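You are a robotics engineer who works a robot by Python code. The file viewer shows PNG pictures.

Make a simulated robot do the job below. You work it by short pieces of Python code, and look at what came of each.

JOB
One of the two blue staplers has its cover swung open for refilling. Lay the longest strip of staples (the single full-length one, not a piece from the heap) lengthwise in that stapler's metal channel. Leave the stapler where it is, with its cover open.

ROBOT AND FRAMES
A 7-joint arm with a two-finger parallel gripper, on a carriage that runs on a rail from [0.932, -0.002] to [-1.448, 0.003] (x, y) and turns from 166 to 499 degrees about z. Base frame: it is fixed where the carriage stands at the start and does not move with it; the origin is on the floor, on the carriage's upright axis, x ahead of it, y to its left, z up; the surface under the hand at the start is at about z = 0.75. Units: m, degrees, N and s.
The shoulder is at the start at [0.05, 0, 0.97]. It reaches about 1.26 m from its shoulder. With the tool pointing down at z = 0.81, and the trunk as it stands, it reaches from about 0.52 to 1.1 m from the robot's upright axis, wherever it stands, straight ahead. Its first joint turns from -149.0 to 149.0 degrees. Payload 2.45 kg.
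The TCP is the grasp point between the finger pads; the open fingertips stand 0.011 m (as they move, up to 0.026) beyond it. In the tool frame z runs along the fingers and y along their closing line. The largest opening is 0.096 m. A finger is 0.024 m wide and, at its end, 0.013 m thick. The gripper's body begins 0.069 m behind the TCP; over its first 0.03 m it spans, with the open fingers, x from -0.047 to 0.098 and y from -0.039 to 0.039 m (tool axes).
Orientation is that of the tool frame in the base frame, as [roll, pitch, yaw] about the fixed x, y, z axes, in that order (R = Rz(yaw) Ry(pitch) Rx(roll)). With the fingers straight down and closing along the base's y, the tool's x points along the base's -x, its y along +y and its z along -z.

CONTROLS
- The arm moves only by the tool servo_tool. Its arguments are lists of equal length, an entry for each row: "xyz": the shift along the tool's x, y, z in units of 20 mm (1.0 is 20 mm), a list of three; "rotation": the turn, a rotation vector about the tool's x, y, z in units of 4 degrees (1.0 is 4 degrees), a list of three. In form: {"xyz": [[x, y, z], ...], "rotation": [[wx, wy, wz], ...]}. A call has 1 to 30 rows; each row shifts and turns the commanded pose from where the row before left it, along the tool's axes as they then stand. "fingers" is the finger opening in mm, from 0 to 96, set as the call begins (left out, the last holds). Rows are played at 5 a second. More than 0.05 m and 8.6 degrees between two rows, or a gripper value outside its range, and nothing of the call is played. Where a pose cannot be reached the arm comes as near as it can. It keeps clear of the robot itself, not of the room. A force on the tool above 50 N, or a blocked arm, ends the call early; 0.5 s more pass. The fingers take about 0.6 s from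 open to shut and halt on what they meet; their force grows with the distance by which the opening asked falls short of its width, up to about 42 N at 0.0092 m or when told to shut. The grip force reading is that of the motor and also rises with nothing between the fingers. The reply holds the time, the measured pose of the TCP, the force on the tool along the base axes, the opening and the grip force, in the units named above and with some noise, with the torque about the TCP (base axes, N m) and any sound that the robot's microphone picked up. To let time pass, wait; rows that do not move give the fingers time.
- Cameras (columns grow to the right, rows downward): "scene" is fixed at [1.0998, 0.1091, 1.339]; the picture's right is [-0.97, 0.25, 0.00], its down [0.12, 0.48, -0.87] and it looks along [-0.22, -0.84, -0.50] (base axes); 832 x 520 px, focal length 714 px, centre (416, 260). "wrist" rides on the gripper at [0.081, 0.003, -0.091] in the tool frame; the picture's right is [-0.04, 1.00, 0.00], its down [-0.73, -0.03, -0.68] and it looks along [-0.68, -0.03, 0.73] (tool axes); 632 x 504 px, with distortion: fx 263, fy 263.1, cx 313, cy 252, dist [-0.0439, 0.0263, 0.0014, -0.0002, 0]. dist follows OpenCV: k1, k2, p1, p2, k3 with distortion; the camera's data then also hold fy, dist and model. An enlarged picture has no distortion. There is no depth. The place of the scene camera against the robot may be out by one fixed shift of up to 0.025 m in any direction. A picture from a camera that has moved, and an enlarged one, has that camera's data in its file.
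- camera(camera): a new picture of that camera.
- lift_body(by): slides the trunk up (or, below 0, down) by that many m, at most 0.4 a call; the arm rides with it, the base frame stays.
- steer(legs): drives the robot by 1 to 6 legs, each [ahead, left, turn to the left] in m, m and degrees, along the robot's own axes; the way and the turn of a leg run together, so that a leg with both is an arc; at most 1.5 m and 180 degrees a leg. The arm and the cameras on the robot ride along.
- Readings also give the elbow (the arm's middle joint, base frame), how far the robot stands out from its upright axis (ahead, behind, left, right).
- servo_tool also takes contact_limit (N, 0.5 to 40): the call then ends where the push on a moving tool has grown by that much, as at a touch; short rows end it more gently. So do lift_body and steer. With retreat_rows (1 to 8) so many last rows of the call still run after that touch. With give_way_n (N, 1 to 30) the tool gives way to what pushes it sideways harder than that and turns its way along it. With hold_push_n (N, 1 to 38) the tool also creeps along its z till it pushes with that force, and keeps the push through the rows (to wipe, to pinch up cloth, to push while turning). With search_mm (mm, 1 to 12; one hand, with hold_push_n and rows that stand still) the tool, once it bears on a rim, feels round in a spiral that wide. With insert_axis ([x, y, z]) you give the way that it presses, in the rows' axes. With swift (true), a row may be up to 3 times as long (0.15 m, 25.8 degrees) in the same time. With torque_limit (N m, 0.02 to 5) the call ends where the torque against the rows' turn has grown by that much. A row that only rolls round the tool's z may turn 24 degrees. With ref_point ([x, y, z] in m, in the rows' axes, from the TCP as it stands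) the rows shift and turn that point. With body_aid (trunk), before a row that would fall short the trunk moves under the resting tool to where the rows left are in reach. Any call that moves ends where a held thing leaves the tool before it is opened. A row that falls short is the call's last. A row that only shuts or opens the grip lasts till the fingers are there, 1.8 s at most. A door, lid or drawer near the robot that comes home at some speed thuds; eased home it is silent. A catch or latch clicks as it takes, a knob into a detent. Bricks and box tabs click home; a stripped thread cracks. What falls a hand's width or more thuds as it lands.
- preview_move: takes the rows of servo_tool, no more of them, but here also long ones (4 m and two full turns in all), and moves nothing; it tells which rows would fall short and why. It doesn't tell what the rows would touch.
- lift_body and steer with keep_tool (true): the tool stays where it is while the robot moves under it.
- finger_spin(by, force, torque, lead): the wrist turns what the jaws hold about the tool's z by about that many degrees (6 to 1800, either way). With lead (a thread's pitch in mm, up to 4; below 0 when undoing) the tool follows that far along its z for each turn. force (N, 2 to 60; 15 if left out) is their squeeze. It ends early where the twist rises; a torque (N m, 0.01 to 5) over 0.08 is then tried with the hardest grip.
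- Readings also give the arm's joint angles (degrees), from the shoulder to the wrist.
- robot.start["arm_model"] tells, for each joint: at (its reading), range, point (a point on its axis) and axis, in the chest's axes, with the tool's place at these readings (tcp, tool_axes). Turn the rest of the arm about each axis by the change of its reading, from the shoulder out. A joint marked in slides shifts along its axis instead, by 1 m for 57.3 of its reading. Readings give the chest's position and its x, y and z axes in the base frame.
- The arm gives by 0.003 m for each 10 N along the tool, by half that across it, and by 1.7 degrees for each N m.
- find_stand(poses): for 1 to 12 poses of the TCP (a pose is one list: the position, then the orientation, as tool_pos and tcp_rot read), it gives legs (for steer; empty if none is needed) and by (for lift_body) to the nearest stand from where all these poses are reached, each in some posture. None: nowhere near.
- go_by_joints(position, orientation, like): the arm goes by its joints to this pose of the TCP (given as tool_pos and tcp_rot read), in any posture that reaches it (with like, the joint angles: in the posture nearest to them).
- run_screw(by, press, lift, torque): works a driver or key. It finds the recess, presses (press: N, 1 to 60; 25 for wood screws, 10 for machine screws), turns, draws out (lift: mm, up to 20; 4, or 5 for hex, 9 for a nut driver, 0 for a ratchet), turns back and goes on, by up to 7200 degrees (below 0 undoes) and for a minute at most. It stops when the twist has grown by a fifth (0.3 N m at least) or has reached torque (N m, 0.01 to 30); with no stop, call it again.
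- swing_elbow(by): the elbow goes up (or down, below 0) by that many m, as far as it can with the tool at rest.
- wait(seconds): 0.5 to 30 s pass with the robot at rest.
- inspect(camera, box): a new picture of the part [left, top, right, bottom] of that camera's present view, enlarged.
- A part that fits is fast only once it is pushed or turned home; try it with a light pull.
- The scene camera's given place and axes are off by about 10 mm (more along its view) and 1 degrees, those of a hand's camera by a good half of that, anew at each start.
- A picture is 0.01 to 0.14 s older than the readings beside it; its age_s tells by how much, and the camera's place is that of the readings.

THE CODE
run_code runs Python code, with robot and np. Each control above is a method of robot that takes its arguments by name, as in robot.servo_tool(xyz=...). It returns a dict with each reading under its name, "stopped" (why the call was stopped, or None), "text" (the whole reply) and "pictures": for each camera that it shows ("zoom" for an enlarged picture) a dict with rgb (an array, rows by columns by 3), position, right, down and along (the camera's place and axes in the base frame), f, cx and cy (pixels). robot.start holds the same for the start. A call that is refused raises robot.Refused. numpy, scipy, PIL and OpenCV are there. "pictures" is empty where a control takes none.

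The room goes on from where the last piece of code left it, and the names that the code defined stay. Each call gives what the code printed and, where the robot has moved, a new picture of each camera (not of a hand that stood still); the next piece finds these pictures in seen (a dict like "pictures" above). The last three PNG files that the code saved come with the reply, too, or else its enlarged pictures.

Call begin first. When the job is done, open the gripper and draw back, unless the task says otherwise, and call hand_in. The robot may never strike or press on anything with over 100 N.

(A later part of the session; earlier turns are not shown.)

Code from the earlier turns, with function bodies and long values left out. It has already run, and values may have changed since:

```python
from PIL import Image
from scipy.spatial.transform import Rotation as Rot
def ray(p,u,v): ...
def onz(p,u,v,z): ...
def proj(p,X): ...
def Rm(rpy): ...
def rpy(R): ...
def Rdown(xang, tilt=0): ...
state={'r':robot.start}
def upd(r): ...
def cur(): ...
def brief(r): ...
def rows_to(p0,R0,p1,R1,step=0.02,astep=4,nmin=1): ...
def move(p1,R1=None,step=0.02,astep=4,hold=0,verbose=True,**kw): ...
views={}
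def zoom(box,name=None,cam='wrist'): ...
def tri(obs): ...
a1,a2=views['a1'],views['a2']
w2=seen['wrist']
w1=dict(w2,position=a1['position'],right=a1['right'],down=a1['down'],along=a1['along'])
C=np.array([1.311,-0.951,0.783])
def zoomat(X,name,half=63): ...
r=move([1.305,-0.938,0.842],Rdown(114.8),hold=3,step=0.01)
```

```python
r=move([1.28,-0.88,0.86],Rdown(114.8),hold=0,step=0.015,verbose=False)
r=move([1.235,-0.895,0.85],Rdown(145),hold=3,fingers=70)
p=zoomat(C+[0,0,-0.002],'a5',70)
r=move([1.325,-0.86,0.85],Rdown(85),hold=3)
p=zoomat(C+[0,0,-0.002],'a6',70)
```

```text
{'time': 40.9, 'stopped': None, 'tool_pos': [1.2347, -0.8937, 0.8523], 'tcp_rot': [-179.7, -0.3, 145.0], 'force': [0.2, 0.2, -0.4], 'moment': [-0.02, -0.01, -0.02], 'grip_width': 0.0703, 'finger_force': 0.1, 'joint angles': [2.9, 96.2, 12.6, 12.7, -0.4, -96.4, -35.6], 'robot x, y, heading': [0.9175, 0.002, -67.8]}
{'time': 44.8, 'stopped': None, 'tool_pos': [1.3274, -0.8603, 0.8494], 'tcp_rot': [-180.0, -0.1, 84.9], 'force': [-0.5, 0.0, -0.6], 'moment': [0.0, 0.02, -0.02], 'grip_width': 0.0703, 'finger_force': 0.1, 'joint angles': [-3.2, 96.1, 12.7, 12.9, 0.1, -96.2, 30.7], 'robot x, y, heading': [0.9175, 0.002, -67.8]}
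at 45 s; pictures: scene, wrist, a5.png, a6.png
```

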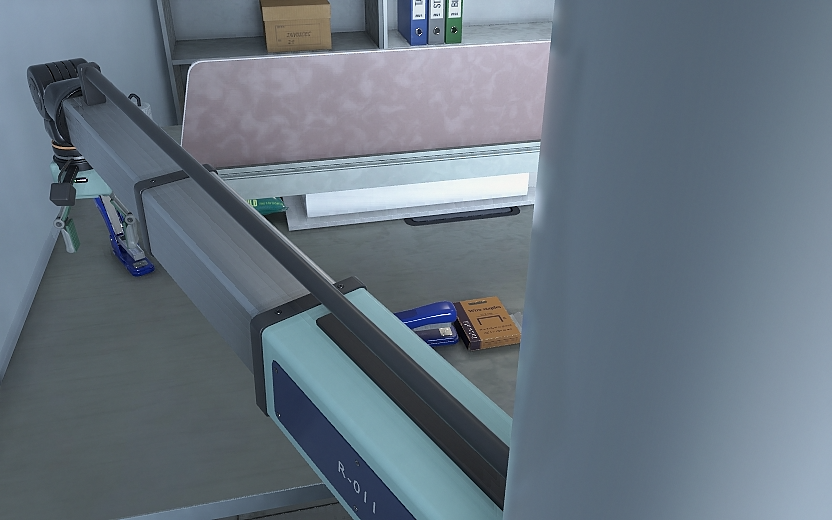

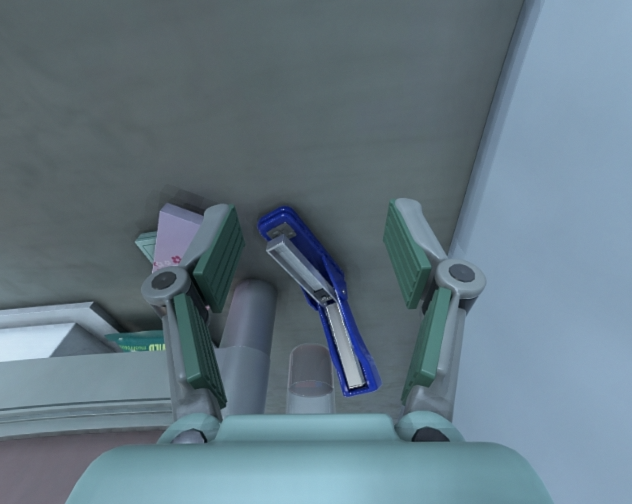

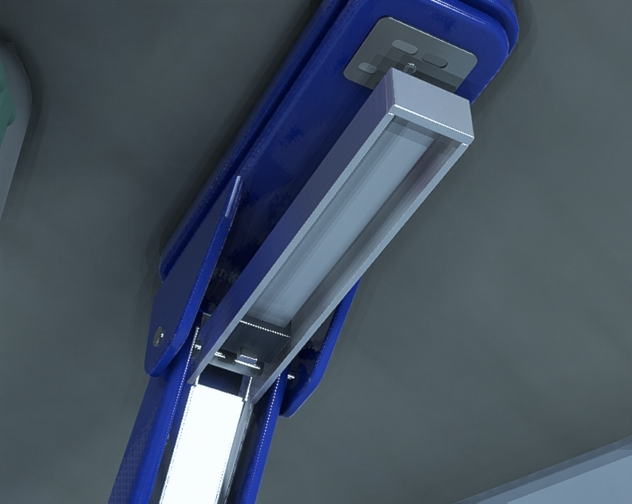

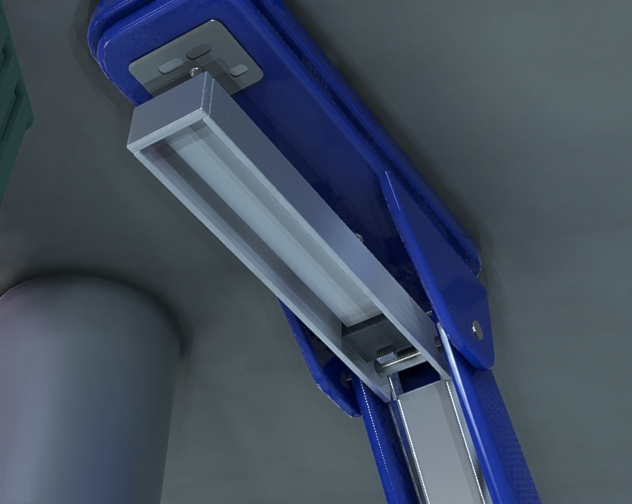

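```python
from PIL import ImageDraw
def crop(p,u,v,hw=50,hh=35,s=4,gamma=0.8):
    im=Image.fromarray((255*(p['rgb']/255.)**gamma).astype(np.uint8)).crop((u-hw,v-hh,u+hw,v+hh)).resize((2*hw*s,2*hh*s),Image.BICUBIC)
    d=ImageDraw.Draw(im)
    for x in range((u-hw)//10*10+10,u+hw,10):
        X=(x-(u-hw)+0.5)*s; d.line([(X,0),(X,6)],fill=(255,255,0)); 
        if x%20==0:d.text((X-8,7),str(x),fill=(255,255,0))
    for y in range((v-hh)//10*10+10,v+hh,10):
        Y=(y-(v-hh)+0.5)*s; d.line([(0,Y),(6,Y)],fill=(255,255,0)); d.text((8,Y-5),str(y),fill=(255,255,0))
    return im
def sheet(ims,cols,name):
    w=max(i.width for i in ims);h=max(i.height for i in ims)
    S_=Image.new('RGB',(w*cols,h*((len(ims)+cols-1)//cols)))
    for k,i in enumerate(ims): S_.paste(i,(w*(k%cols),h*(k//cols)))
    S_.save(name)
V=views
sheet([crop(V['a1'],317,165,60,45),crop(V['a2'],308,157,60,45),crop(V['a3'],297,70,60,45),crop(V['a4'],299,40,60,45),crop(V['a5'],428,108,60,45),crop(V['a6'],170,115,60,45)],3,'c1.png')
sheet([crop(V['a1'],292,410,60,50),crop(V['a2'],328,410,60,50),crop(V['a3'],310,360,60,50),crop(V['a4'],318,372,60,50),crop(V['a5'],240,362,60,50),crop(V['a6'],395,358,60,50)],3,'c2.png')
```

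```text
at 45 s; pictures: c1.png, c2.png
```

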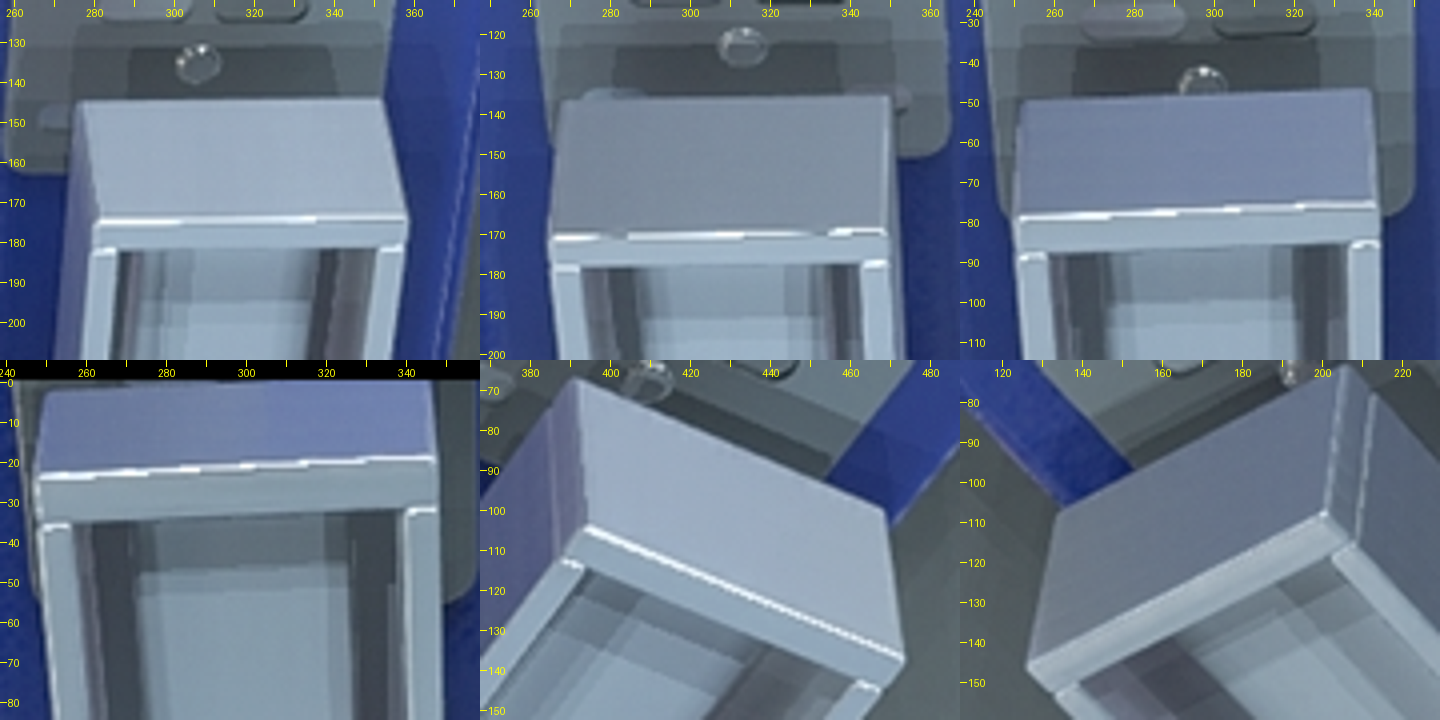

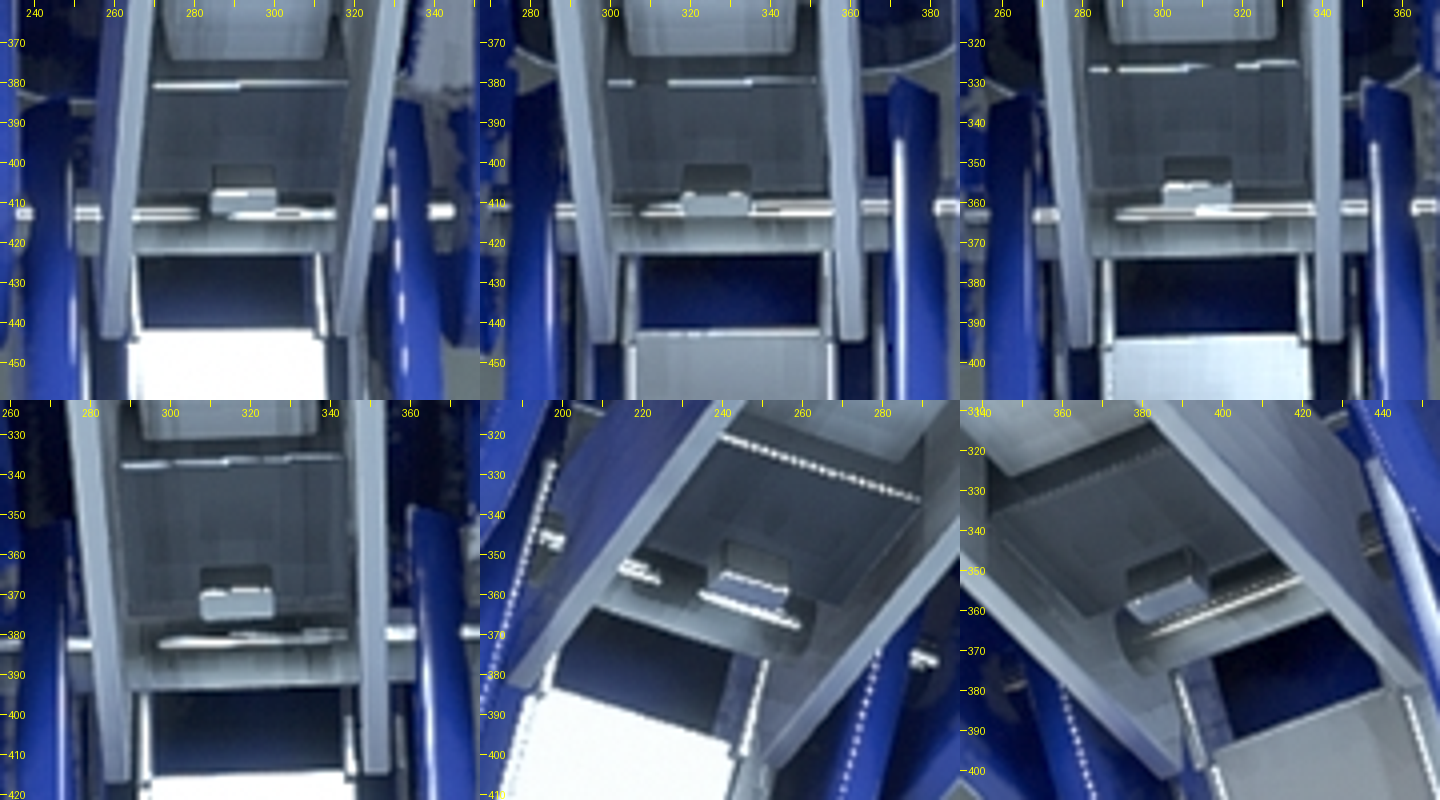

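```python
from scipy.optimize import least_squares
obs={
'a1':dict(FLb=(275.5,144.75),FRb=(352.25,144),FLt=(280.5,175),FRt=(358.5,174),FLi=(285.75,182),FRi=(351.25,181.25),RL=(260.75,444),RR=(317.75,443.25),knob=(292.5,410.25),push=(294.25,380.5)),
'a2':dict(FLb=(267.75,136.25),FRb=(350,135.25),FLt=(265.5,171),FRt=(349.5,169.25),FLi=(272.5,178),FRi=(342.5,176.75),RL=(298.5,445.25),RR=(360.5,444.5),knob=(326.5,410.5),push=(325.5,380)),
'a3':dict(FLb=(252,49.75),FRb=(339,46.5),FLt=(251,79),FRt=(340.75,75.75),FLi=(258.25,87.75),FRi=(333.5,85),RL=(279.75,396.25),RR=(341.75,394.75),knob=(309,358.75),push=(307.75,326)),
'a4':dict(FLb=(250,2.75),FLt=(248,23.75),FRt=(347.25,18.75),FLi=(256.25,35),FRi=(339.75,31.5),RL=(287,416.75),RR=(351.25,414.75),knob=(316.75,372.75),push=(315.5,336.75)),
'a5':dict(FLb=(391.25,67),FRb=(468.5,100),FLt=(394.25,104),FRt=(473.75,137.25),FLi=(393.75,114),FRi=(461.75,142.75),RL=(189.5,382.5),RR=(252,404),knob=(247,359.5)),
'a6':dict(FLb=(133.75,108),FRb=(205.75,71),FLt=(126.5,145.75),FRt=(200.75,107.75),FLi=(138.5,150.75),FRi=(202.25,118.25),RL=(387,402),RR=(447,380),knob=(386.5,357.5))}
# nominal camera in tool frame
def camR(p): return np.stack([p['right'],p['down'],p['along']],1)
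Rc0=Rot.from_matrix(np.mean([V[n]['tR'].T@camR(V[n]) for n in obs],0)).as_matrix()
tc0=np.mean([V[n]['tR'].T@(V[n]['position']-V[n]['tp']) for n in obs],0)
print(Rc0,tc0)
def toolpose(p):
    R=Rot.from_matrix(camR(p)).as_matrix()@Rc0.T; return np.array(p['position'])-R@tc0,R
def corr(p,h):
    tp,R=toolpose(p); Rc=R@Rot.from_rotvec(h[3:6]).as_matrix()@Rc0
    return dict(p,position=tp+R@(tc0+h[:3]),right=Rc[:,0],down=Rc[:,1],along=Rc[:,2])
def BA(obs,sig=(0.005,0.01),pix=0.7):
    names=sorted({k for o in obs.values() for k in o})
    X0=np.array([tri([(V[n],*o[k]) for n,o in obs.items() if k in o])[0] for k in names])
    def res(x):
        h=x[:6];X=x[6:].reshape(-1,3);out=[]
        for n,o in obs.items():
            q=corr(V[n],h); idx=[names.index(k) for k in o]
            out.append(((proj(q,X[idx])-np.array(list(o.values())))/pix).ravel())
        return np.concatenate(out+[h[:3]/sig[0],h[3:]/sig[1]])
    x0=np.r_[np.zeros(6),X0.ravel()]
    s=least_squares(res,x0,x_scale=1e-3)
    cov=np.linalg.inv(s.jac.T@s.jac)
    print('rms0',np.sqrt(np.mean(res(x0)[:-6]**2))*pix,'rms',np.sqrt(np.mean(s.fun[:-6]**2))*pix)
    print('h',s.x[:3]*1000,np.degrees(s.x[3:6]),'sd',np.sqrt(np.diag(cov))[:3]*1000,np.degrees(np.sqrt(np.diag(cov))[3:6]))
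    return s.x[:6],dict(zip(names,s.x[6:].reshape(-1,3)))
H,P=BA(obs)
for k,v in P.items(): print(k,v)
F=(P['FLi']+P['FRi'])/2; Rr=(P['RL']+P['RR'])/2
d=F-Rr; print('heading',np.degrees(np.arctan2(d[1],d[0])),'pitch',np.degrees(np.arcsin(d[2]/np.linalg.norm(d))),'len',np.linalg.norm(d))
print('inner',np.linalg.norm(P['FLi']-P['FRi']),'outer',np.linalg.norm(P['FLt']-P['FRt']),'to pusher',np.linalg.norm((P['push']-F)[:2]))
```

```text
[[-0.0404 -0.7342 -0.6777]
 [ 0.9992 -0.0297 -0.0274]
 [-0.0001 -0.6783  0.7348]] [ 0.0807  0.0038 -0.0903]
rms0 3.9170074808228867 rms 2.5208481841586137
h [ -3.3131   3.4817 -29.583 ] [0.4995 1.079  0.4818] sd [0.1348 0.1419 3.458 ] [0.0583 0.0429 0.033 ]
FLb [ 1.284  -0.9124  0.8046]
FLi [ 1.2861 -0.9137  0.8149]
FLt [ 1.2843 -0.9124  0.8149]
FRb [ 1.299  -0.9061  0.8042]
FRi [ 1.2987 -0.908   0.8147]
FRt [ 1.2991 -0.9057  0.8148]
RL [ 1.3215 -0.9929  0.8137]
RR [ 1.335  -0.9867  0.8138]
knob [ 1.323  -0.9782  0.8135]
push [ 1.3205 -0.9728  0.8084]
heading 114.38790412724934 pitch 0.6952227546965137 len 0.08668587172253474
inner 0.013775494021146237 outer 0.016211248561050703 to pusher 0.06801601423024714
at 45 s; pictures: none, as the robot has not moved
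```

```python
def pert(q,e):
    Rr_=Rot.from_rotvec(e[3:]).as_matrix()
    return dict(q,position=q['position']+e[:3],right=Rr_@q['right'],down=Rr_@q['down'],along=Rr_@q['along'])
def BA2(obs,sig=(0.004,0.01),vs=(0.0006,0.003),pix=0.5):
    names=sorted({k for o in obs.values() for k in o}); nv=len(obs)
    X0=np.array([tri([(V[n],*o[k]) for n,o in obs.items() if k in o])[0] for k in names])
    def res(x):
        h=x[:6];E=x[6:6+6*nv].reshape(-1,6);X=x[6+6*nv:].reshape(-1,3);out=[]
        for e,(n,o) in zip(E,obs.items()):
            q=pert(corr(V[n],h),e); idx=[names.index(k) for k in o]
            out.append(((proj(q,X[idx])-np.array(list(o.values())))/pix).ravel())
        return np.concatenate(out+[E[:,:3].ravel()/vs[0],E[:,3:].ravel()/vs[1],h[:3]/sig[0],h[3:]/sig[1]])
    x0=np.r_[np.zeros(6+6*nv),X0.ravel()]
    s=least_squares(res,x0,x_scale=1e-3)
    cov=np.linalg.inv(s.jac.T@s.jac)
    print('rms',np.sqrt(np.mean(s.fun[:-6-6*nv]**2))*pix)
    print('h',s.x[:3]*1000,np.degrees(s.x[3:6]),'sd',np.sqrt(np.diag(cov))[:3]*1000,np.degrees(np.sqrt(np.diag(cov))[3:6]))
    E=s.x[6:6+6*nv].reshape(-1,6); print(np.c_[E[:,:3]*1000,np.degrees(E[:,3:])])
    return s.x[:6],dict(zip(names,s.x[6+6*nv:].reshape(-1,3)))
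H,P=BA2(obs)
F=(P['FLi']+P['FRi'])/2; Rr=(P['RL']+P['RR'])/2
d=F-Rr; hd=np.degrees(np.arctan2(d[1],d[0])); print('heading',hd,'pitch',np.degrees(np.arcsin(d[2]/np.linalg.norm(d))),'len',np.linalg.norm(d),F)
RC=Rdown(hd)
for k,v in P.items(): print(k,1000*RC.T@(v-F))
```

```text
rms 0.24650838618723037
h [-3.8659  1.2624 -0.3875] [0.033  0.3344 0.1802] sd [1.5117 1.2545 3.9874] [0.296  0.2899 0.3353]
[[ 0.1336  0.4389 -0.2434  0.0758 -0.0636 -0.0102]
 [-0.8711  0.0747  0.1893 -0.1176  0.1081 -0.0656]
 [ 0.7315  0.1746 -0.0117  0.0516 -0.1434  0.0776]
 [-0.079  -0.213  -0.1047  0.0053 -0.0007 -0.0211]
 [ 0.1841 -0.1747  0.1552  0.0043  0.0586  0.0473]
 [-0.0991 -0.3004  0.0152  0.0134  0.0678 -0.0464]]
heading 114.66476149404662 pitch -0.29084247471462993 len 0.08456771954759607 [ 1.2926 -0.9116  0.79  ]
FLb [ 1.9133 -8.0549 10.1199]
FLi [ 0.0209 -6.7668 -0.0258]
FLt [ 1.8898 -7.9006 -0.0035]
FRb [1.9755 8.0057 9.9876]
FRi [-0.0209  6.7668  0.0258]
FRt [1.9209 8.0279 0.0154]
RL [-84.6326  -7.3053  -0.3212]
RR [-84.5007   7.3053  -0.5374]
knob [-72.0736   0.0187   0.0249]
push [-64.144    0.0502   2.5962]
at 45 s; pictures: none, as the robot has not moved
```

```python
Fch,hdch,Pch=F.copy(),hd,P
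r=move([1.27,-0.78,0.93],Rdown(110),verbose=False)
r=move([1.25,-0.56,0.93],Rdown(150))
def rail(dx,**kw):
    ax=np.array(state['r']['chest axes']); 
    r=upd(robot.steer(legs=[[float(dx*ax[0][0]),float(dx*ax[1][0]),0]],**kw)); brief(r); print(r['chest position']); return r
print(state['r']['chest axes'])
r=rail(-0.45)
r=move([0.83,-0.485,0.87],Rdown(202),hold=2)
```

```text
{'time': 49.8, 'stopped': None, 'tool_pos': [1.2508, -0.5606, 0.9303], 'tcp_rot': [-180.0, 0.1, 150.1], 'force': [-0.2, -0.1, 0.4], 'moment': [-0.02, -0.02, -0.02], 'grip_width': 0.0703, 'finger_force': 0.1, 'joint angles': [-8.9, 106.4, 4.7, 4.8, 0.0, -106.3, -28.8], 'robot x, y, heading': [0.9175, 0.002, -67.8]}
[[0.3804, -0.9248, 0.0], [0.9248, 0.3804, 0.0], [0.0, 0.0, 1.0]]
{'time': 52.6, 'stopped': None, 'tool_pos': [0.8046, -0.5608, 0.9296], 'tcp_rot': [179.9, 0.1, 150.2], 'force': [0.2, -0.1, -0.4], 'moment': [0.02, -0.02, 0.03], 'grip_width': 0.0703, 'finger_force': 0.0, 'joint angles': [-8.8, 106.4, 4.7, 4.8, 0.1, -106.3, -28.9], 'robot x, y, heading': [0.4706, -0.0021, -67.5]}
[0.4713, -0.0024, 0.9702]
{'time': 55.8, 'stopped': None, 'tool_pos': [0.8306, -0.4838, 0.8695], 'tcp_rot': [-179.9, -0.2, -157.9], 'force': [0.3, 0.5, 0.4], 'moment': [0.0, -0.02, 0.02], 'grip_width': 0.0703, 'finger_force': 0.2, 'joint angles': [-15.3, 101.9, 2.9, 3.1, -0.2, -101.9, -74.2], 'robot x, y, heading': [0.4701, -0.0021, -67.5]}
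at 56 s; pictures: scene, wrist
```

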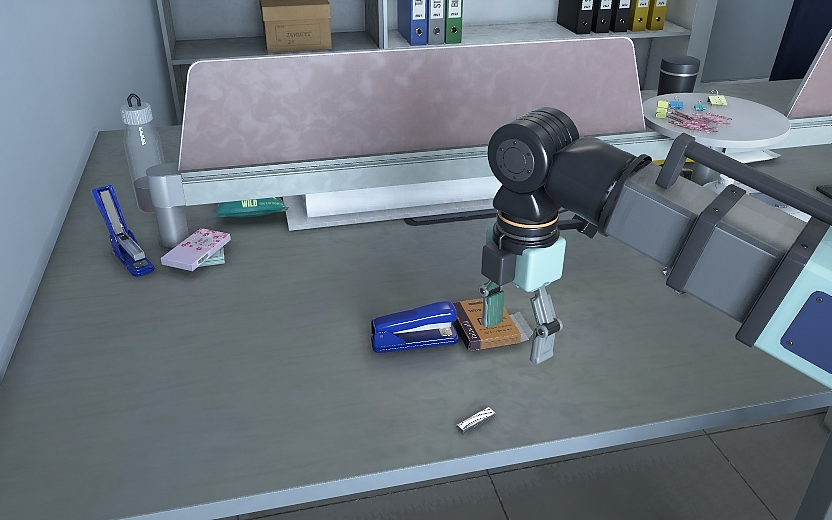

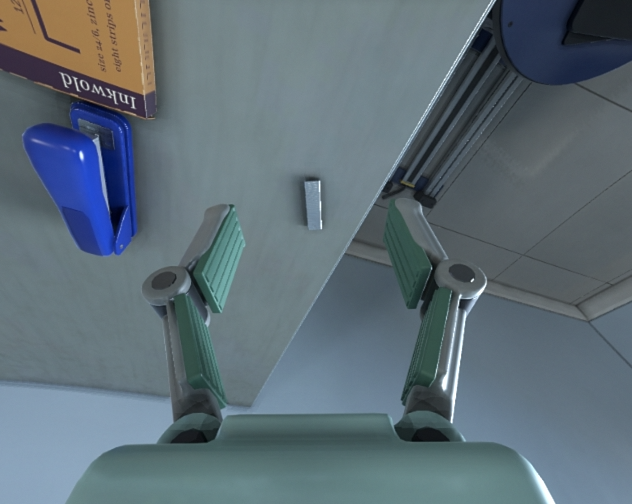

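```python
p=zoom([261,162,367,246],'b1')
r=move([0.81,-0.495,0.81],Rdown(202),hold=3,fingers=12)
Xs=onz(V['b1'],316,252,0.757); print(Xs)
p=zoomat(Xs,'b2',60)
p=zoom([490,330,600,420],'s5',cam='scene')
```

```text
{'time': 57.2, 'stopped': None, 'tool_pos': [0.8095, -0.4948, 0.8117], 'tcp_rot': [179.7, 0.0, -157.8], 'force': [-0.1, -0.4, 0.0], 'moment': [0.0, -0.01, -0.01], 'grip_width': 0.012, 'finger_force': 0.0, 'joint angles': [-12.9, 96.1, 2.6, 2.7, 0.1, -96.2, -76.7], 'robot x, y, heading': [0.4701, -0.0021, -67.5]}
[ 0.8744 -0.4668  0.757 ]
at 57 s; pictures: scene, wrist, b1.png, b2.png, s5.png
```

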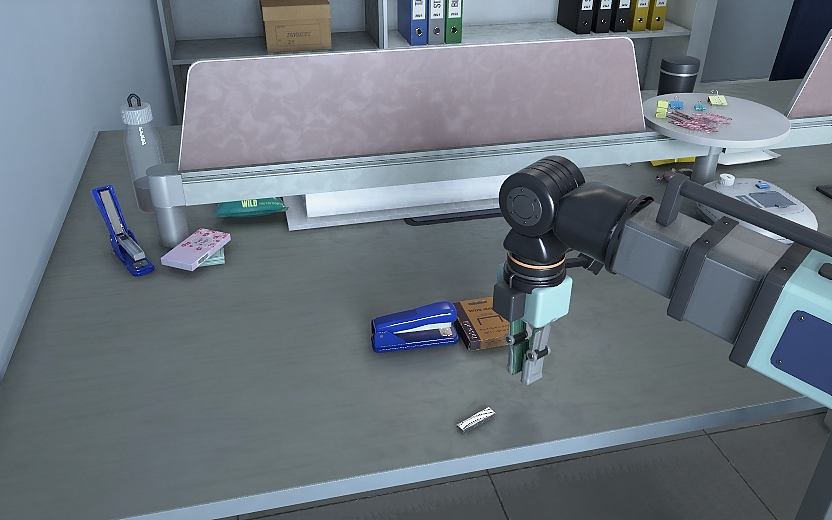

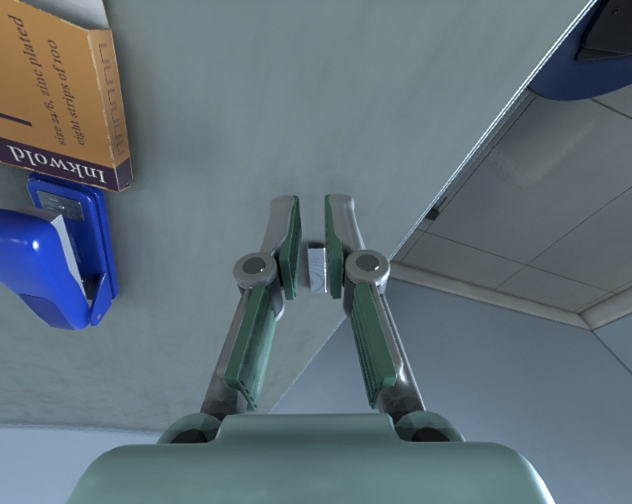

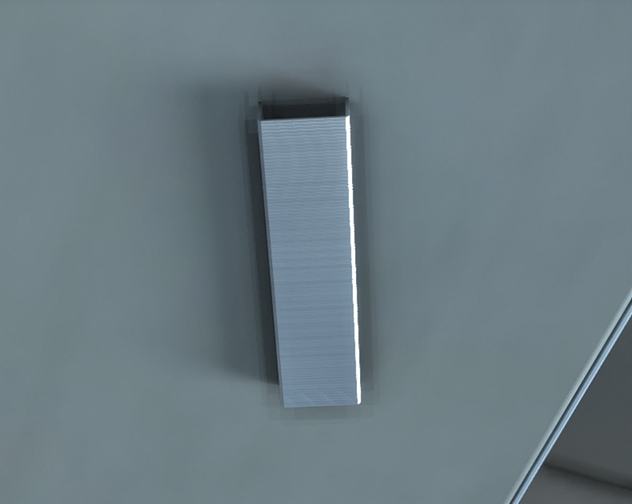

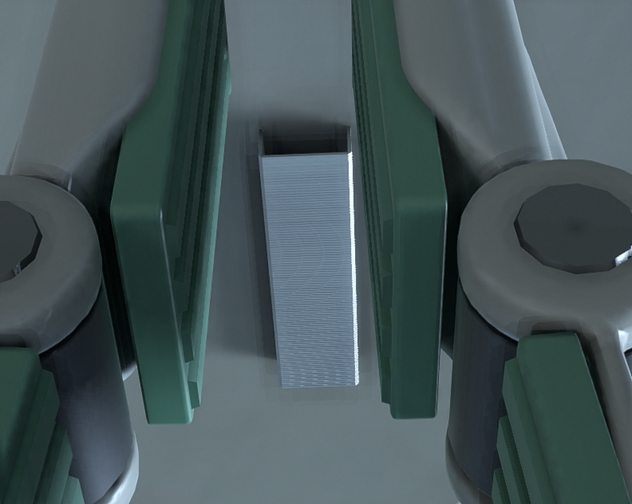

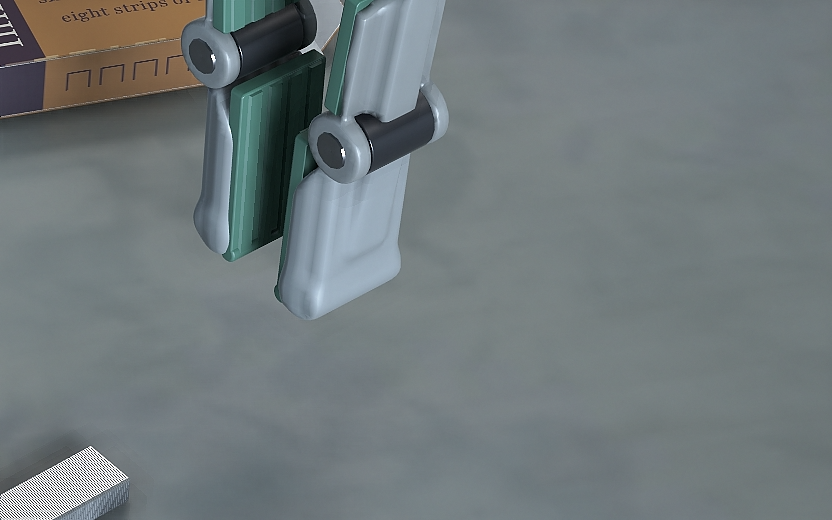

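```python
r=move([0.81,-0.495,0.792],Rdown(202),hold=3,step=0.005)
print(r.get('mean force'))
r=upd(robot.servo_tool(xyz=[[0,0,0.04]]*30,rotation=[[0,0,0]]*30,contact_limit=3)); print(r['text'])
r=upd(robot.wait(seconds=1)); brief(r)
p=zoom([490,360,600,450],'s6',cam='scene')
p=zoom([261,160,367,244],'b3')
```

```text
{'time': 58.7, 'stopped': None, 'tool_pos': [0.8103, -0.4947, 0.7912], 'tcp_rot': [-179.9, 0.4, -158.4], 'force': [-0.2, -0.8, 0.2], 'moment': [0.01, -0.03, 0.03], 'grip_width': 0.012, 'finger_force': 0.0, 'joint angles': [-12.8, 94.0, 2.5, 2.7, 0.4, -93.8, -76.3], 'robot x, y, heading': [0.4701, -0.0021, -67.5]}
[0.27, 0.11, -0.25]
time: 63.8
tool_pos: [0.8083, -0.4951, 0.7753]
tcp_rot: [-179.9, 0.4, -158.5]
force: [0.8, 0.1, -0.3]
moment: [0.03, 0.0, 0.03]
grip_width: 0.012
finger_force: 0.0
joint angles: [-12.7, 92.4, 2.5, 2.6, 0.4, -92.2, -76.4]
elbow: [0.7524, -0.4135, 0.9907]
joints allow a turn about the tool's z of: [240.0, -90.0]
trunk travel left (down, up): [-0.475, 0.235]
robot x, y, heading: [0.4721, -0.0014, -67.6]
stands out: [0.63, 0.934, 0.666, 2.012]
chest position: [0.4709, -0.0024, 0.9701]
chest axes: [[0.3837, -0.9234, 0.0], [0.9234, 0.3837, 0.0], [0.0, 0.0, 1.0]]
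stopped in row 23: the force on the tool changed by as much as was asked; the commanded pose now lies on the row's line, as far along as the tool got
{'time': 64.8, 'stopped': None, 'tool_pos': [0.8084, -0.4951, 0.7754], 'tcp_rot': [-179.9, 0.4, -158.4], 'force': [-0.2, 0.2, -0.4], 'moment': [-0.02, 0.02, -0.01], 'grip_width': 0.012, 'finger_force': 0.1, 'joint angles': [-12.7, 92.4, 2.5, 2.6, 0.4, -92.2, -76.4], 'robot x, y, heading': [0.4722, -0.0014, -67.6]}
at 65 s; pictures: scene, wrist, s6.png, b3.png
```

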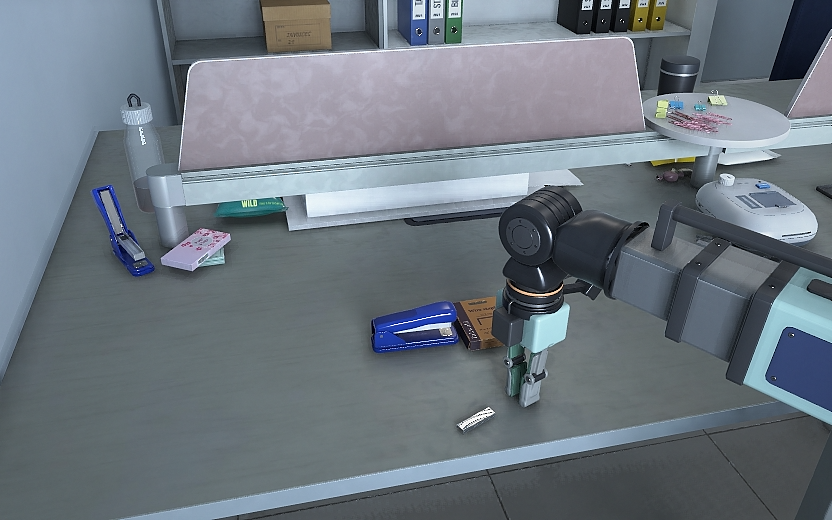

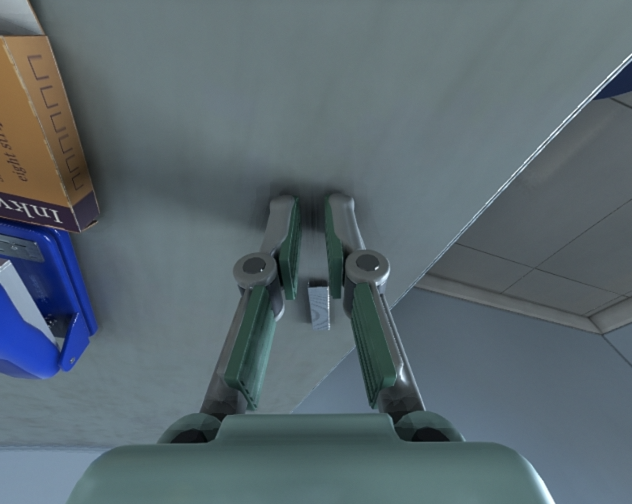

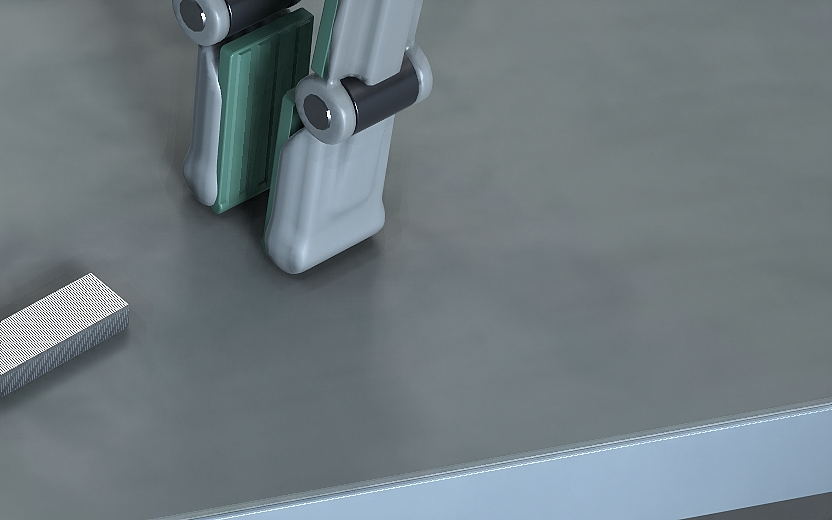

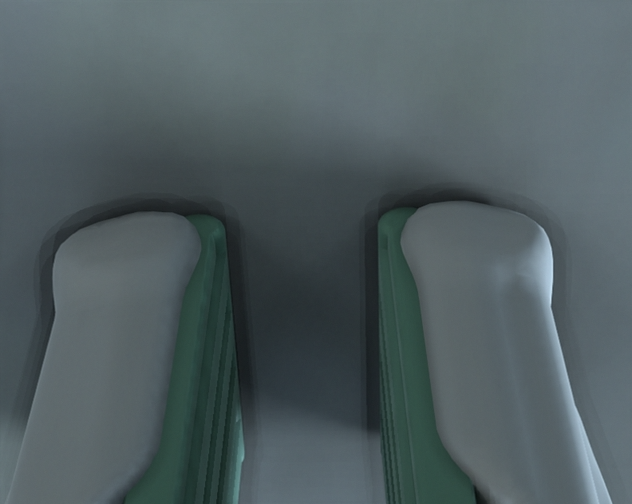

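```python
def nudge(dw,rw=(0,0,0),hold=3,**kw):
    p0,R0=cur()
    xyz=[(R0.T@np.array(dw,float)/0.02).tolist()]+[[0,0,0]]*hold
    rot=[(R0.T@np.array(rw,float)/4).tolist()]+[[0,0,0]]*hold
    r=upd(robot.servo_tool(xyz=xyz,rotation=rot,**kw))
    print(r['tool_pos'],r['tcp_rot'],r.get('mean force'),r['grip_width'],r['finger_force'],r['stopped'])
    return r
for i in range(6):
    r=nudge([0,0,-0.0005],hold=4)
    if r['mean force'][2]>3: break
for i in range(6):
    r=nudge([0,0,0.0005],hold=4)
```

```text
[0.8084, -0.495, 0.7753] [-179.9, 0.4, -158.4] [0.06, -0.12, 2.1] 0.012 0.0 None
[0.8087, -0.4951, 0.7753] [-179.9, 0.4, -158.2] [-1.24, 0.33, 2.83] 0.012 0.1 None
[0.8087, -0.4951, 0.7753] [-179.9, 0.4, -158.2] [-1.51, 0.1, 2.62] 0.012 0.1 None
[0.8087, -0.495, 0.7753] [-179.8, 0.4, -158.2] [-0.01, -0.07, 5.65] 0.012 0.0 None
[0.8091, -0.4937, 0.7759] [-179.9, 0.4, -158.2] [-1.55, 0.1, 2.92] 0.012 0.1 None
[0.8091, -0.4937, 0.7759] [-179.9, 0.4, -158.2] [-1.3, 0.06, 2.92] 0.012 0.0 None
[0.8091, -0.4937, 0.7759] [-179.9, 0.4, -158.2] [-1.69, 0.15, 2.99] 0.012 0.1 None
[0.8091, -0.4937, 0.776] [-179.8, 0.4, -158.4] [-0.29, 0.13, 0.21] 0.012 0.0 None
[0.8096, -0.494, 0.776] [-179.8, 0.4, -158.4] [0.1, 0.01, -0.04] 0.012 0.1 None
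[0.8092, -0.4943, 0.7771] [-179.8, 0.4, -158.4] [-0.03, -0.09, 0.0] 0.012 0.1 None
at 76 s; pictures: scene, wrist
```

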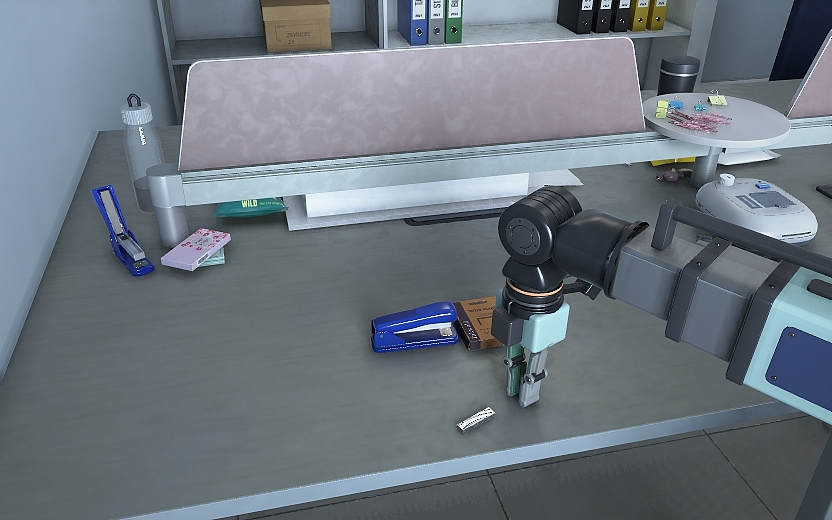

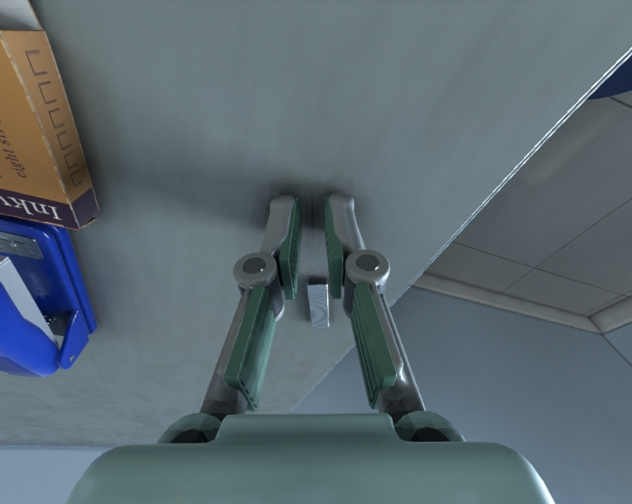

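```python
ZT=0.7756
for n,cs in [('b1',[(260,121),(351,116),(361,404),(284,407)]),('b2',[(260,156),(353,153),(359,385),(281,387)])]:
    for z in (0.756,0.761):
        c=np.array([onz(corr(V[n],H),u,v,z) for u,v in cs]); d=(c[0]+c[1]-c[2]-c[3])/2
        print(n,z,c.mean(0),np.degrees(np.arctan2(d[1],d[0]))%360,np.linalg.norm(d),np.linalg.norm(c[0]-c[1]),np.linalg.norm(c[2]-c[3]))
r=move([0.81,-0.495,0.805],Rdown(202),step=0.01,verbose=False)
r=move([0.876,-0.4665,0.80],Rdown(202),hold=3,fingers=24,step=0.01)
p=zoom([245,110,385,222],'b4')
p=zoom([425,365,535,445],'s7',cam='scene')
```

```text
b1 0.756 [ 0.8805 -0.464   0.756 ] 202.63459481565442 0.05148727867941485 0.01302275958940238 0.012720884347278902
b1 0.761 [ 0.8774 -0.4651  0.761 ] 202.63459481565442 0.0502307484708662 0.012704943397860427 0.01241043532235887
b2 0.756 [ 0.8829 -0.4628  0.756 ] 202.68487521313642 0.05214102386097328 0.013262448678685076 0.013109901667188376
b2 0.761 [ 0.8779 -0.4647  0.761 ] 202.68487521313642 0.05036385046601054 0.012810411698999618 0.012663064096149751
{'time': 79.1, 'stopped': None, 'tool_pos': [0.8773, -0.4664, 0.7993], 'tcp_rot': [179.8, -0.1, -157.8], 'force': [-1.4, 0.1, -1.0], 'moment': [0.04, 0.0, 0.01], 'grip_width': 0.0239, 'finger_force': 0.1, 'joint angles': [-20.0, 94.6, 3.2, 3.3, 0.0, -94.8, -69.6], 'robot x, y, heading': [0.4722, -0.0014, -67.6]}
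at 79 s; pictures: scene, wrist, b4.png, s7.png
```

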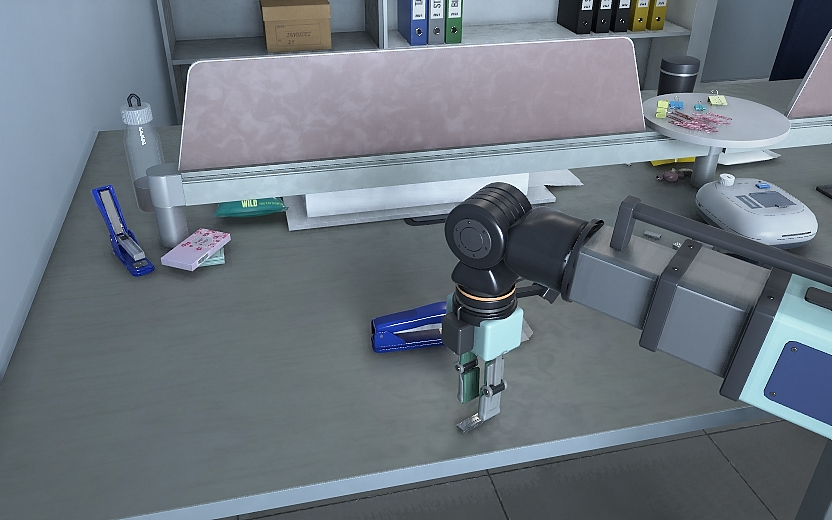

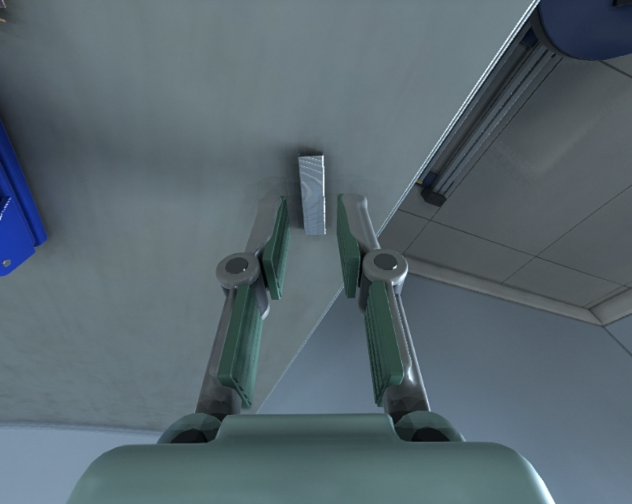

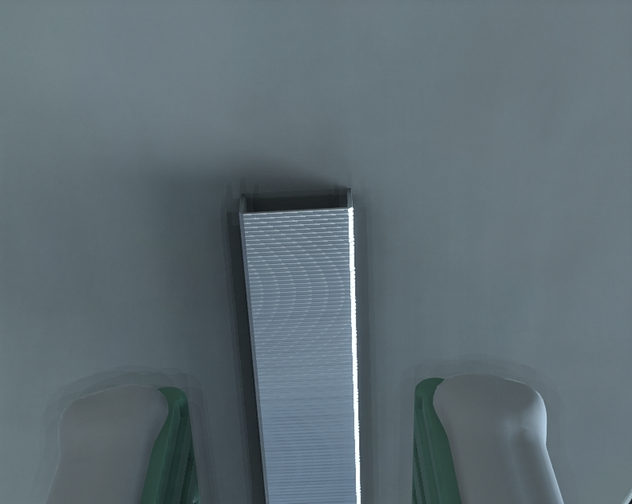

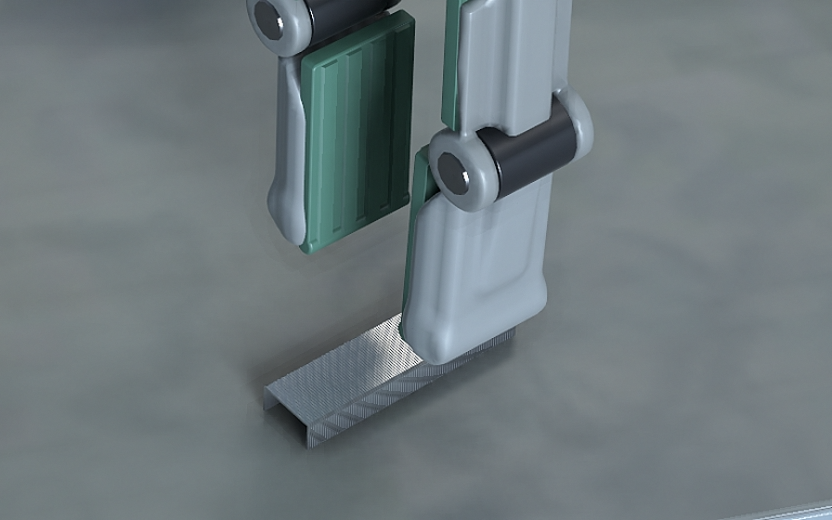

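```python
def toolcam(p):
    # camera (corrected) expressed in the tool frame
    Rc=Rot.from_rotvec(H[3:6]).as_matrix()@Rc0
    return dict(p,position=tc0+H[:3],right=Rc[:,0],down=Rc[:,1],along=Rc[:,2])
q=toolcam(V['b3'])
print('pad tips',onz(q,207,214,0.020)*1000,onz(q,398,208,0.020)*1000)
print('pad inner',onz(q,226,240,0.018)*1000,onz(q,379,234,0.018)*1000)
p=zoom([245,140,385,252],'b5')
sheet([crop(p,297,80,80,40),crop(p,310,420,80,40)],2,'c1.png')
```

```text
pad tips [12.8973 -6.0642 20.    ] [12.7799  9.2807 20.    ]
pad inner [11.6433 -4.5517 18.    ] [11.6644  7.6788 18.    ]
at 79 s; pictures: b5.png, c1.png
```

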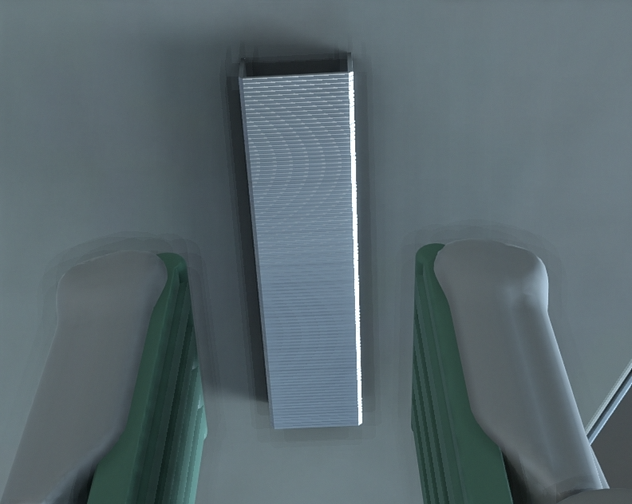

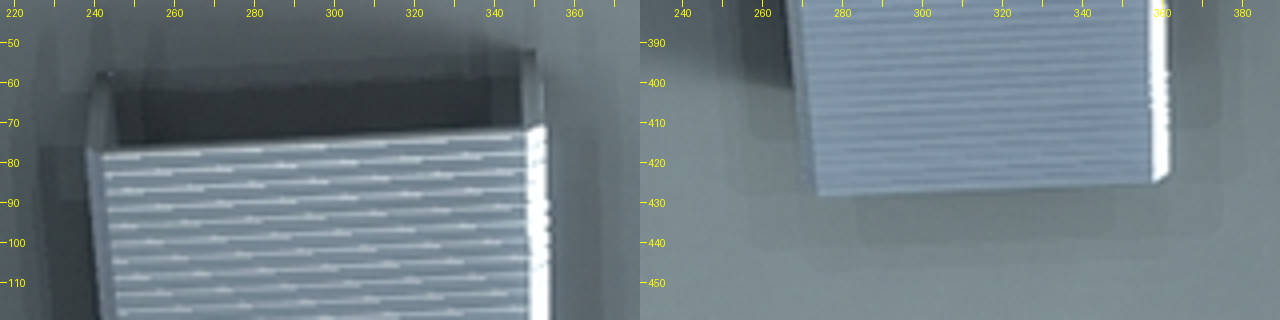

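```python
Y0=0.0016; X0=0.001
def stripfit(q,cs,L=0.050,free_pitch=False):
    # strip crown pose in the frame of q (tool frame, z down); cs=FL,FR,RR,RL
    def model(x):
        R=Rot.from_euler('zy',[x[3],x[5] if free_pitch else 0]).as_matrix(); w=x[4]/2
        return np.array([[L/2,-w,0],[L/2,w,0],[-L/2,w,0],[-L/2,-w,0]])@R.T+x[:3]
    s=least_squares(lambda x:np.r_[(proj(q,model(x))-np.array(cs)).ravel(),x[5]*1e-3],[0,0,0.03,0,0.0127,0],x_scale=1e-3)
    x=s.x; print('centre mm',x[:3]*1000,'yaw',np.degrees(x[3]),'w',x[4]*1000,'pitch',np.degrees(x[5]),'res',np.abs(s.fun).max())
    return x
x=stripfit(toolcam(V['b5']),[(238,77.3),(353,71.3),(362,424),(270.5,428.3)])
stripfit(toolcam(V['b5']),[(238,77.3),(353,71.3),(362,424),(270.5,428.3)],free_pitch=True)
tp,tR=toolpose(V['b5']); Xw=tp+tR@x[:3]; print(Xw)
dx=tR@[np.cos(x[3]),np.sin(x[3]),0]; hs=np.degrees(np.arctan2(dx[1],dx[0]))%360; print(hs)
G=Xw-Rdown(hs)@[X0,Y0,0]; G[2]=ZT+0.010; print(G)
def fine(p1,R1,n=4,tol=0.0003,atol=0.2,gain=0.8,**kw):
    for i in range(n):
        p0,R0=cur(); e=np.array(p1)-p0; rv=np.degrees(Rot.from_matrix(R1@R0.T).as_rotvec())
        if np.abs(e).max()<tol and np.abs(rv).max()<atol: break
        r=nudge(e*gain,rv*gain,**kw)
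        if r['stopped']: break
r=move(G,Rdown(hs),step=0.004,hold=3)
fine(G,Rdown(hs))
p=zoom([245,140,385,252],'b6')
```

```text
centre mm [-0.4615  1.6214 37.7374] yaw -0.4762791440723019 w 12.817830580854862 pitch 0.0 res 0.31581298874556296
centre mm [-0.6784  1.6104 38.1399] yaw -0.48524324857432816 w 12.860973838649999 pitch -0.3008113372740267 res 0.3046011559130761
[ 0.8761 -0.4657  0.761 ]
202.76605346511957
[ 0.8776 -0.4668  0.7856]
{'time': 80.6, 'stopped': None, 'tool_pos': [0.8759, -0.4667, 0.7851], 'tcp_rot': [-179.8, -0.3, -157.8], 'force': [0.3, 0.5, -0.4], 'moment': [0.0, -0.04, 0.0], 'grip_width': 0.0239, 'finger_force': 0.0, 'joint angles': [-20.1, 93.2, 3.1, 3.2, -0.4, -93.1, -69.5], 'robot x, y, heading': [0.4722, -0.0014, -67.6]}
[0.8773, -0.4672, 0.7855] [-180.0, 0.3, -157.1] [-0.04, 0.19, 0.05] 0.0239 0.0 None
[0.8774, -0.4671, 0.7855] [-180.0, 0.3, -157.1] [-0.39, -0.15, -0.05] 0.0239 0.1 None
[0.8779, -0.4675, 0.7867] [-179.9, -0.5, -157.0] [0.11, 0.05, 0.12] 0.0239 0.1 None
[0.8781, -0.4669, 0.7862] [-179.9, 0.1, -157.5] [-0.24, 0.09, -0.35] 0.0239 0.1 None
at 84 s; pictures: scene, wrist, b6.png
```

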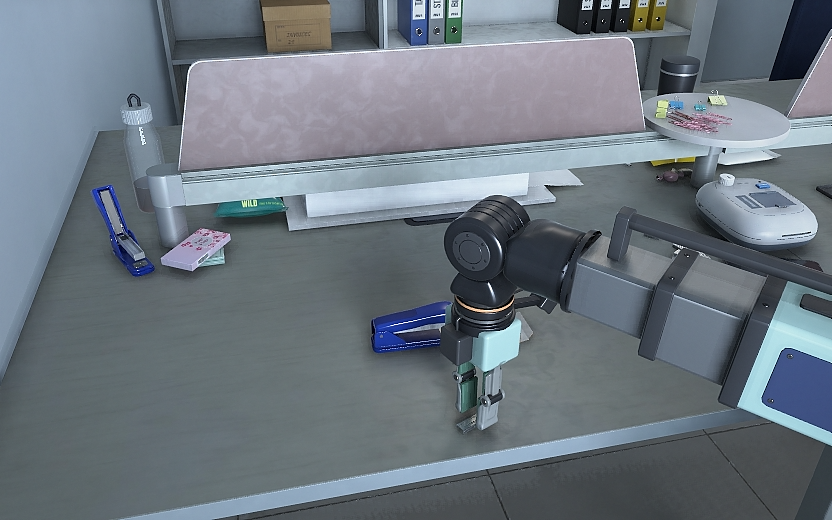

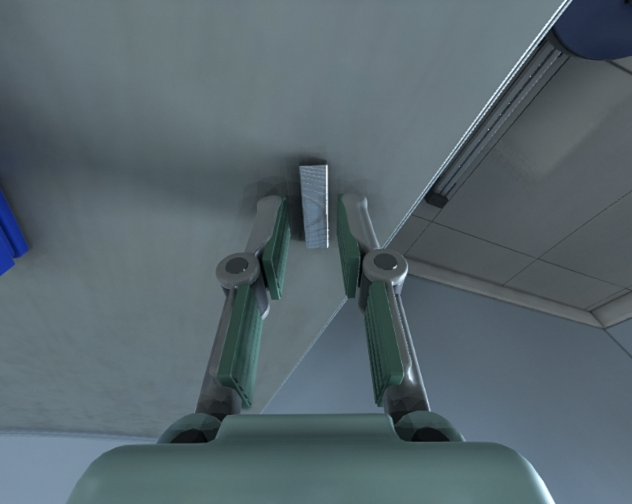

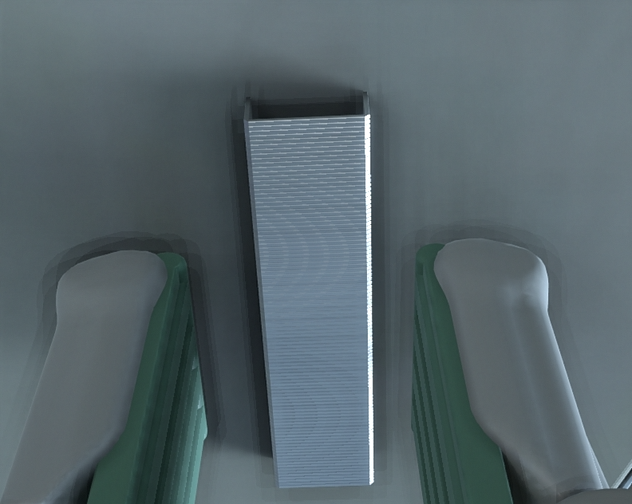

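```python
x=stripfit(toolcam(V['b6']),[(244,121),(370,114),(374,485),(275,488.5)])
p0,R0=cur()
r=move(p0+[0,0,ZT+0.003-p0[2]],R0,step=0.002,hold=3,contact_limit=4)
p=zoom([240,150,390,270],'b7')
p=zoom([425,375,535,445],'s8',cam='scene')
```

```text
centre mm [ 0.9247  2.8243 23.3299] yaw -0.15228806071592618 w 12.821455528128762 pitch 0.0 res 0.720872611362438
{'time': 85.8, 'stopped': None, 'tool_pos': [0.8773, -0.4655, 0.7778], 'tcp_rot': [-180.0, 0.1, -157.5], 'force': [0.1, -0.3, -0.4], 'moment': [-0.01, 0.03, -0.03], 'grip_width': 0.0239, 'finger_force': 0.0, 'joint angles': [-20.1, 92.4, 3.1, 3.2, 0.2, -92.3, -69.8], 'robot x, y, heading': [0.4722, -0.0014, -67.6]}
at 86 s; pictures: scene, wrist, b7.png, s8.png
```

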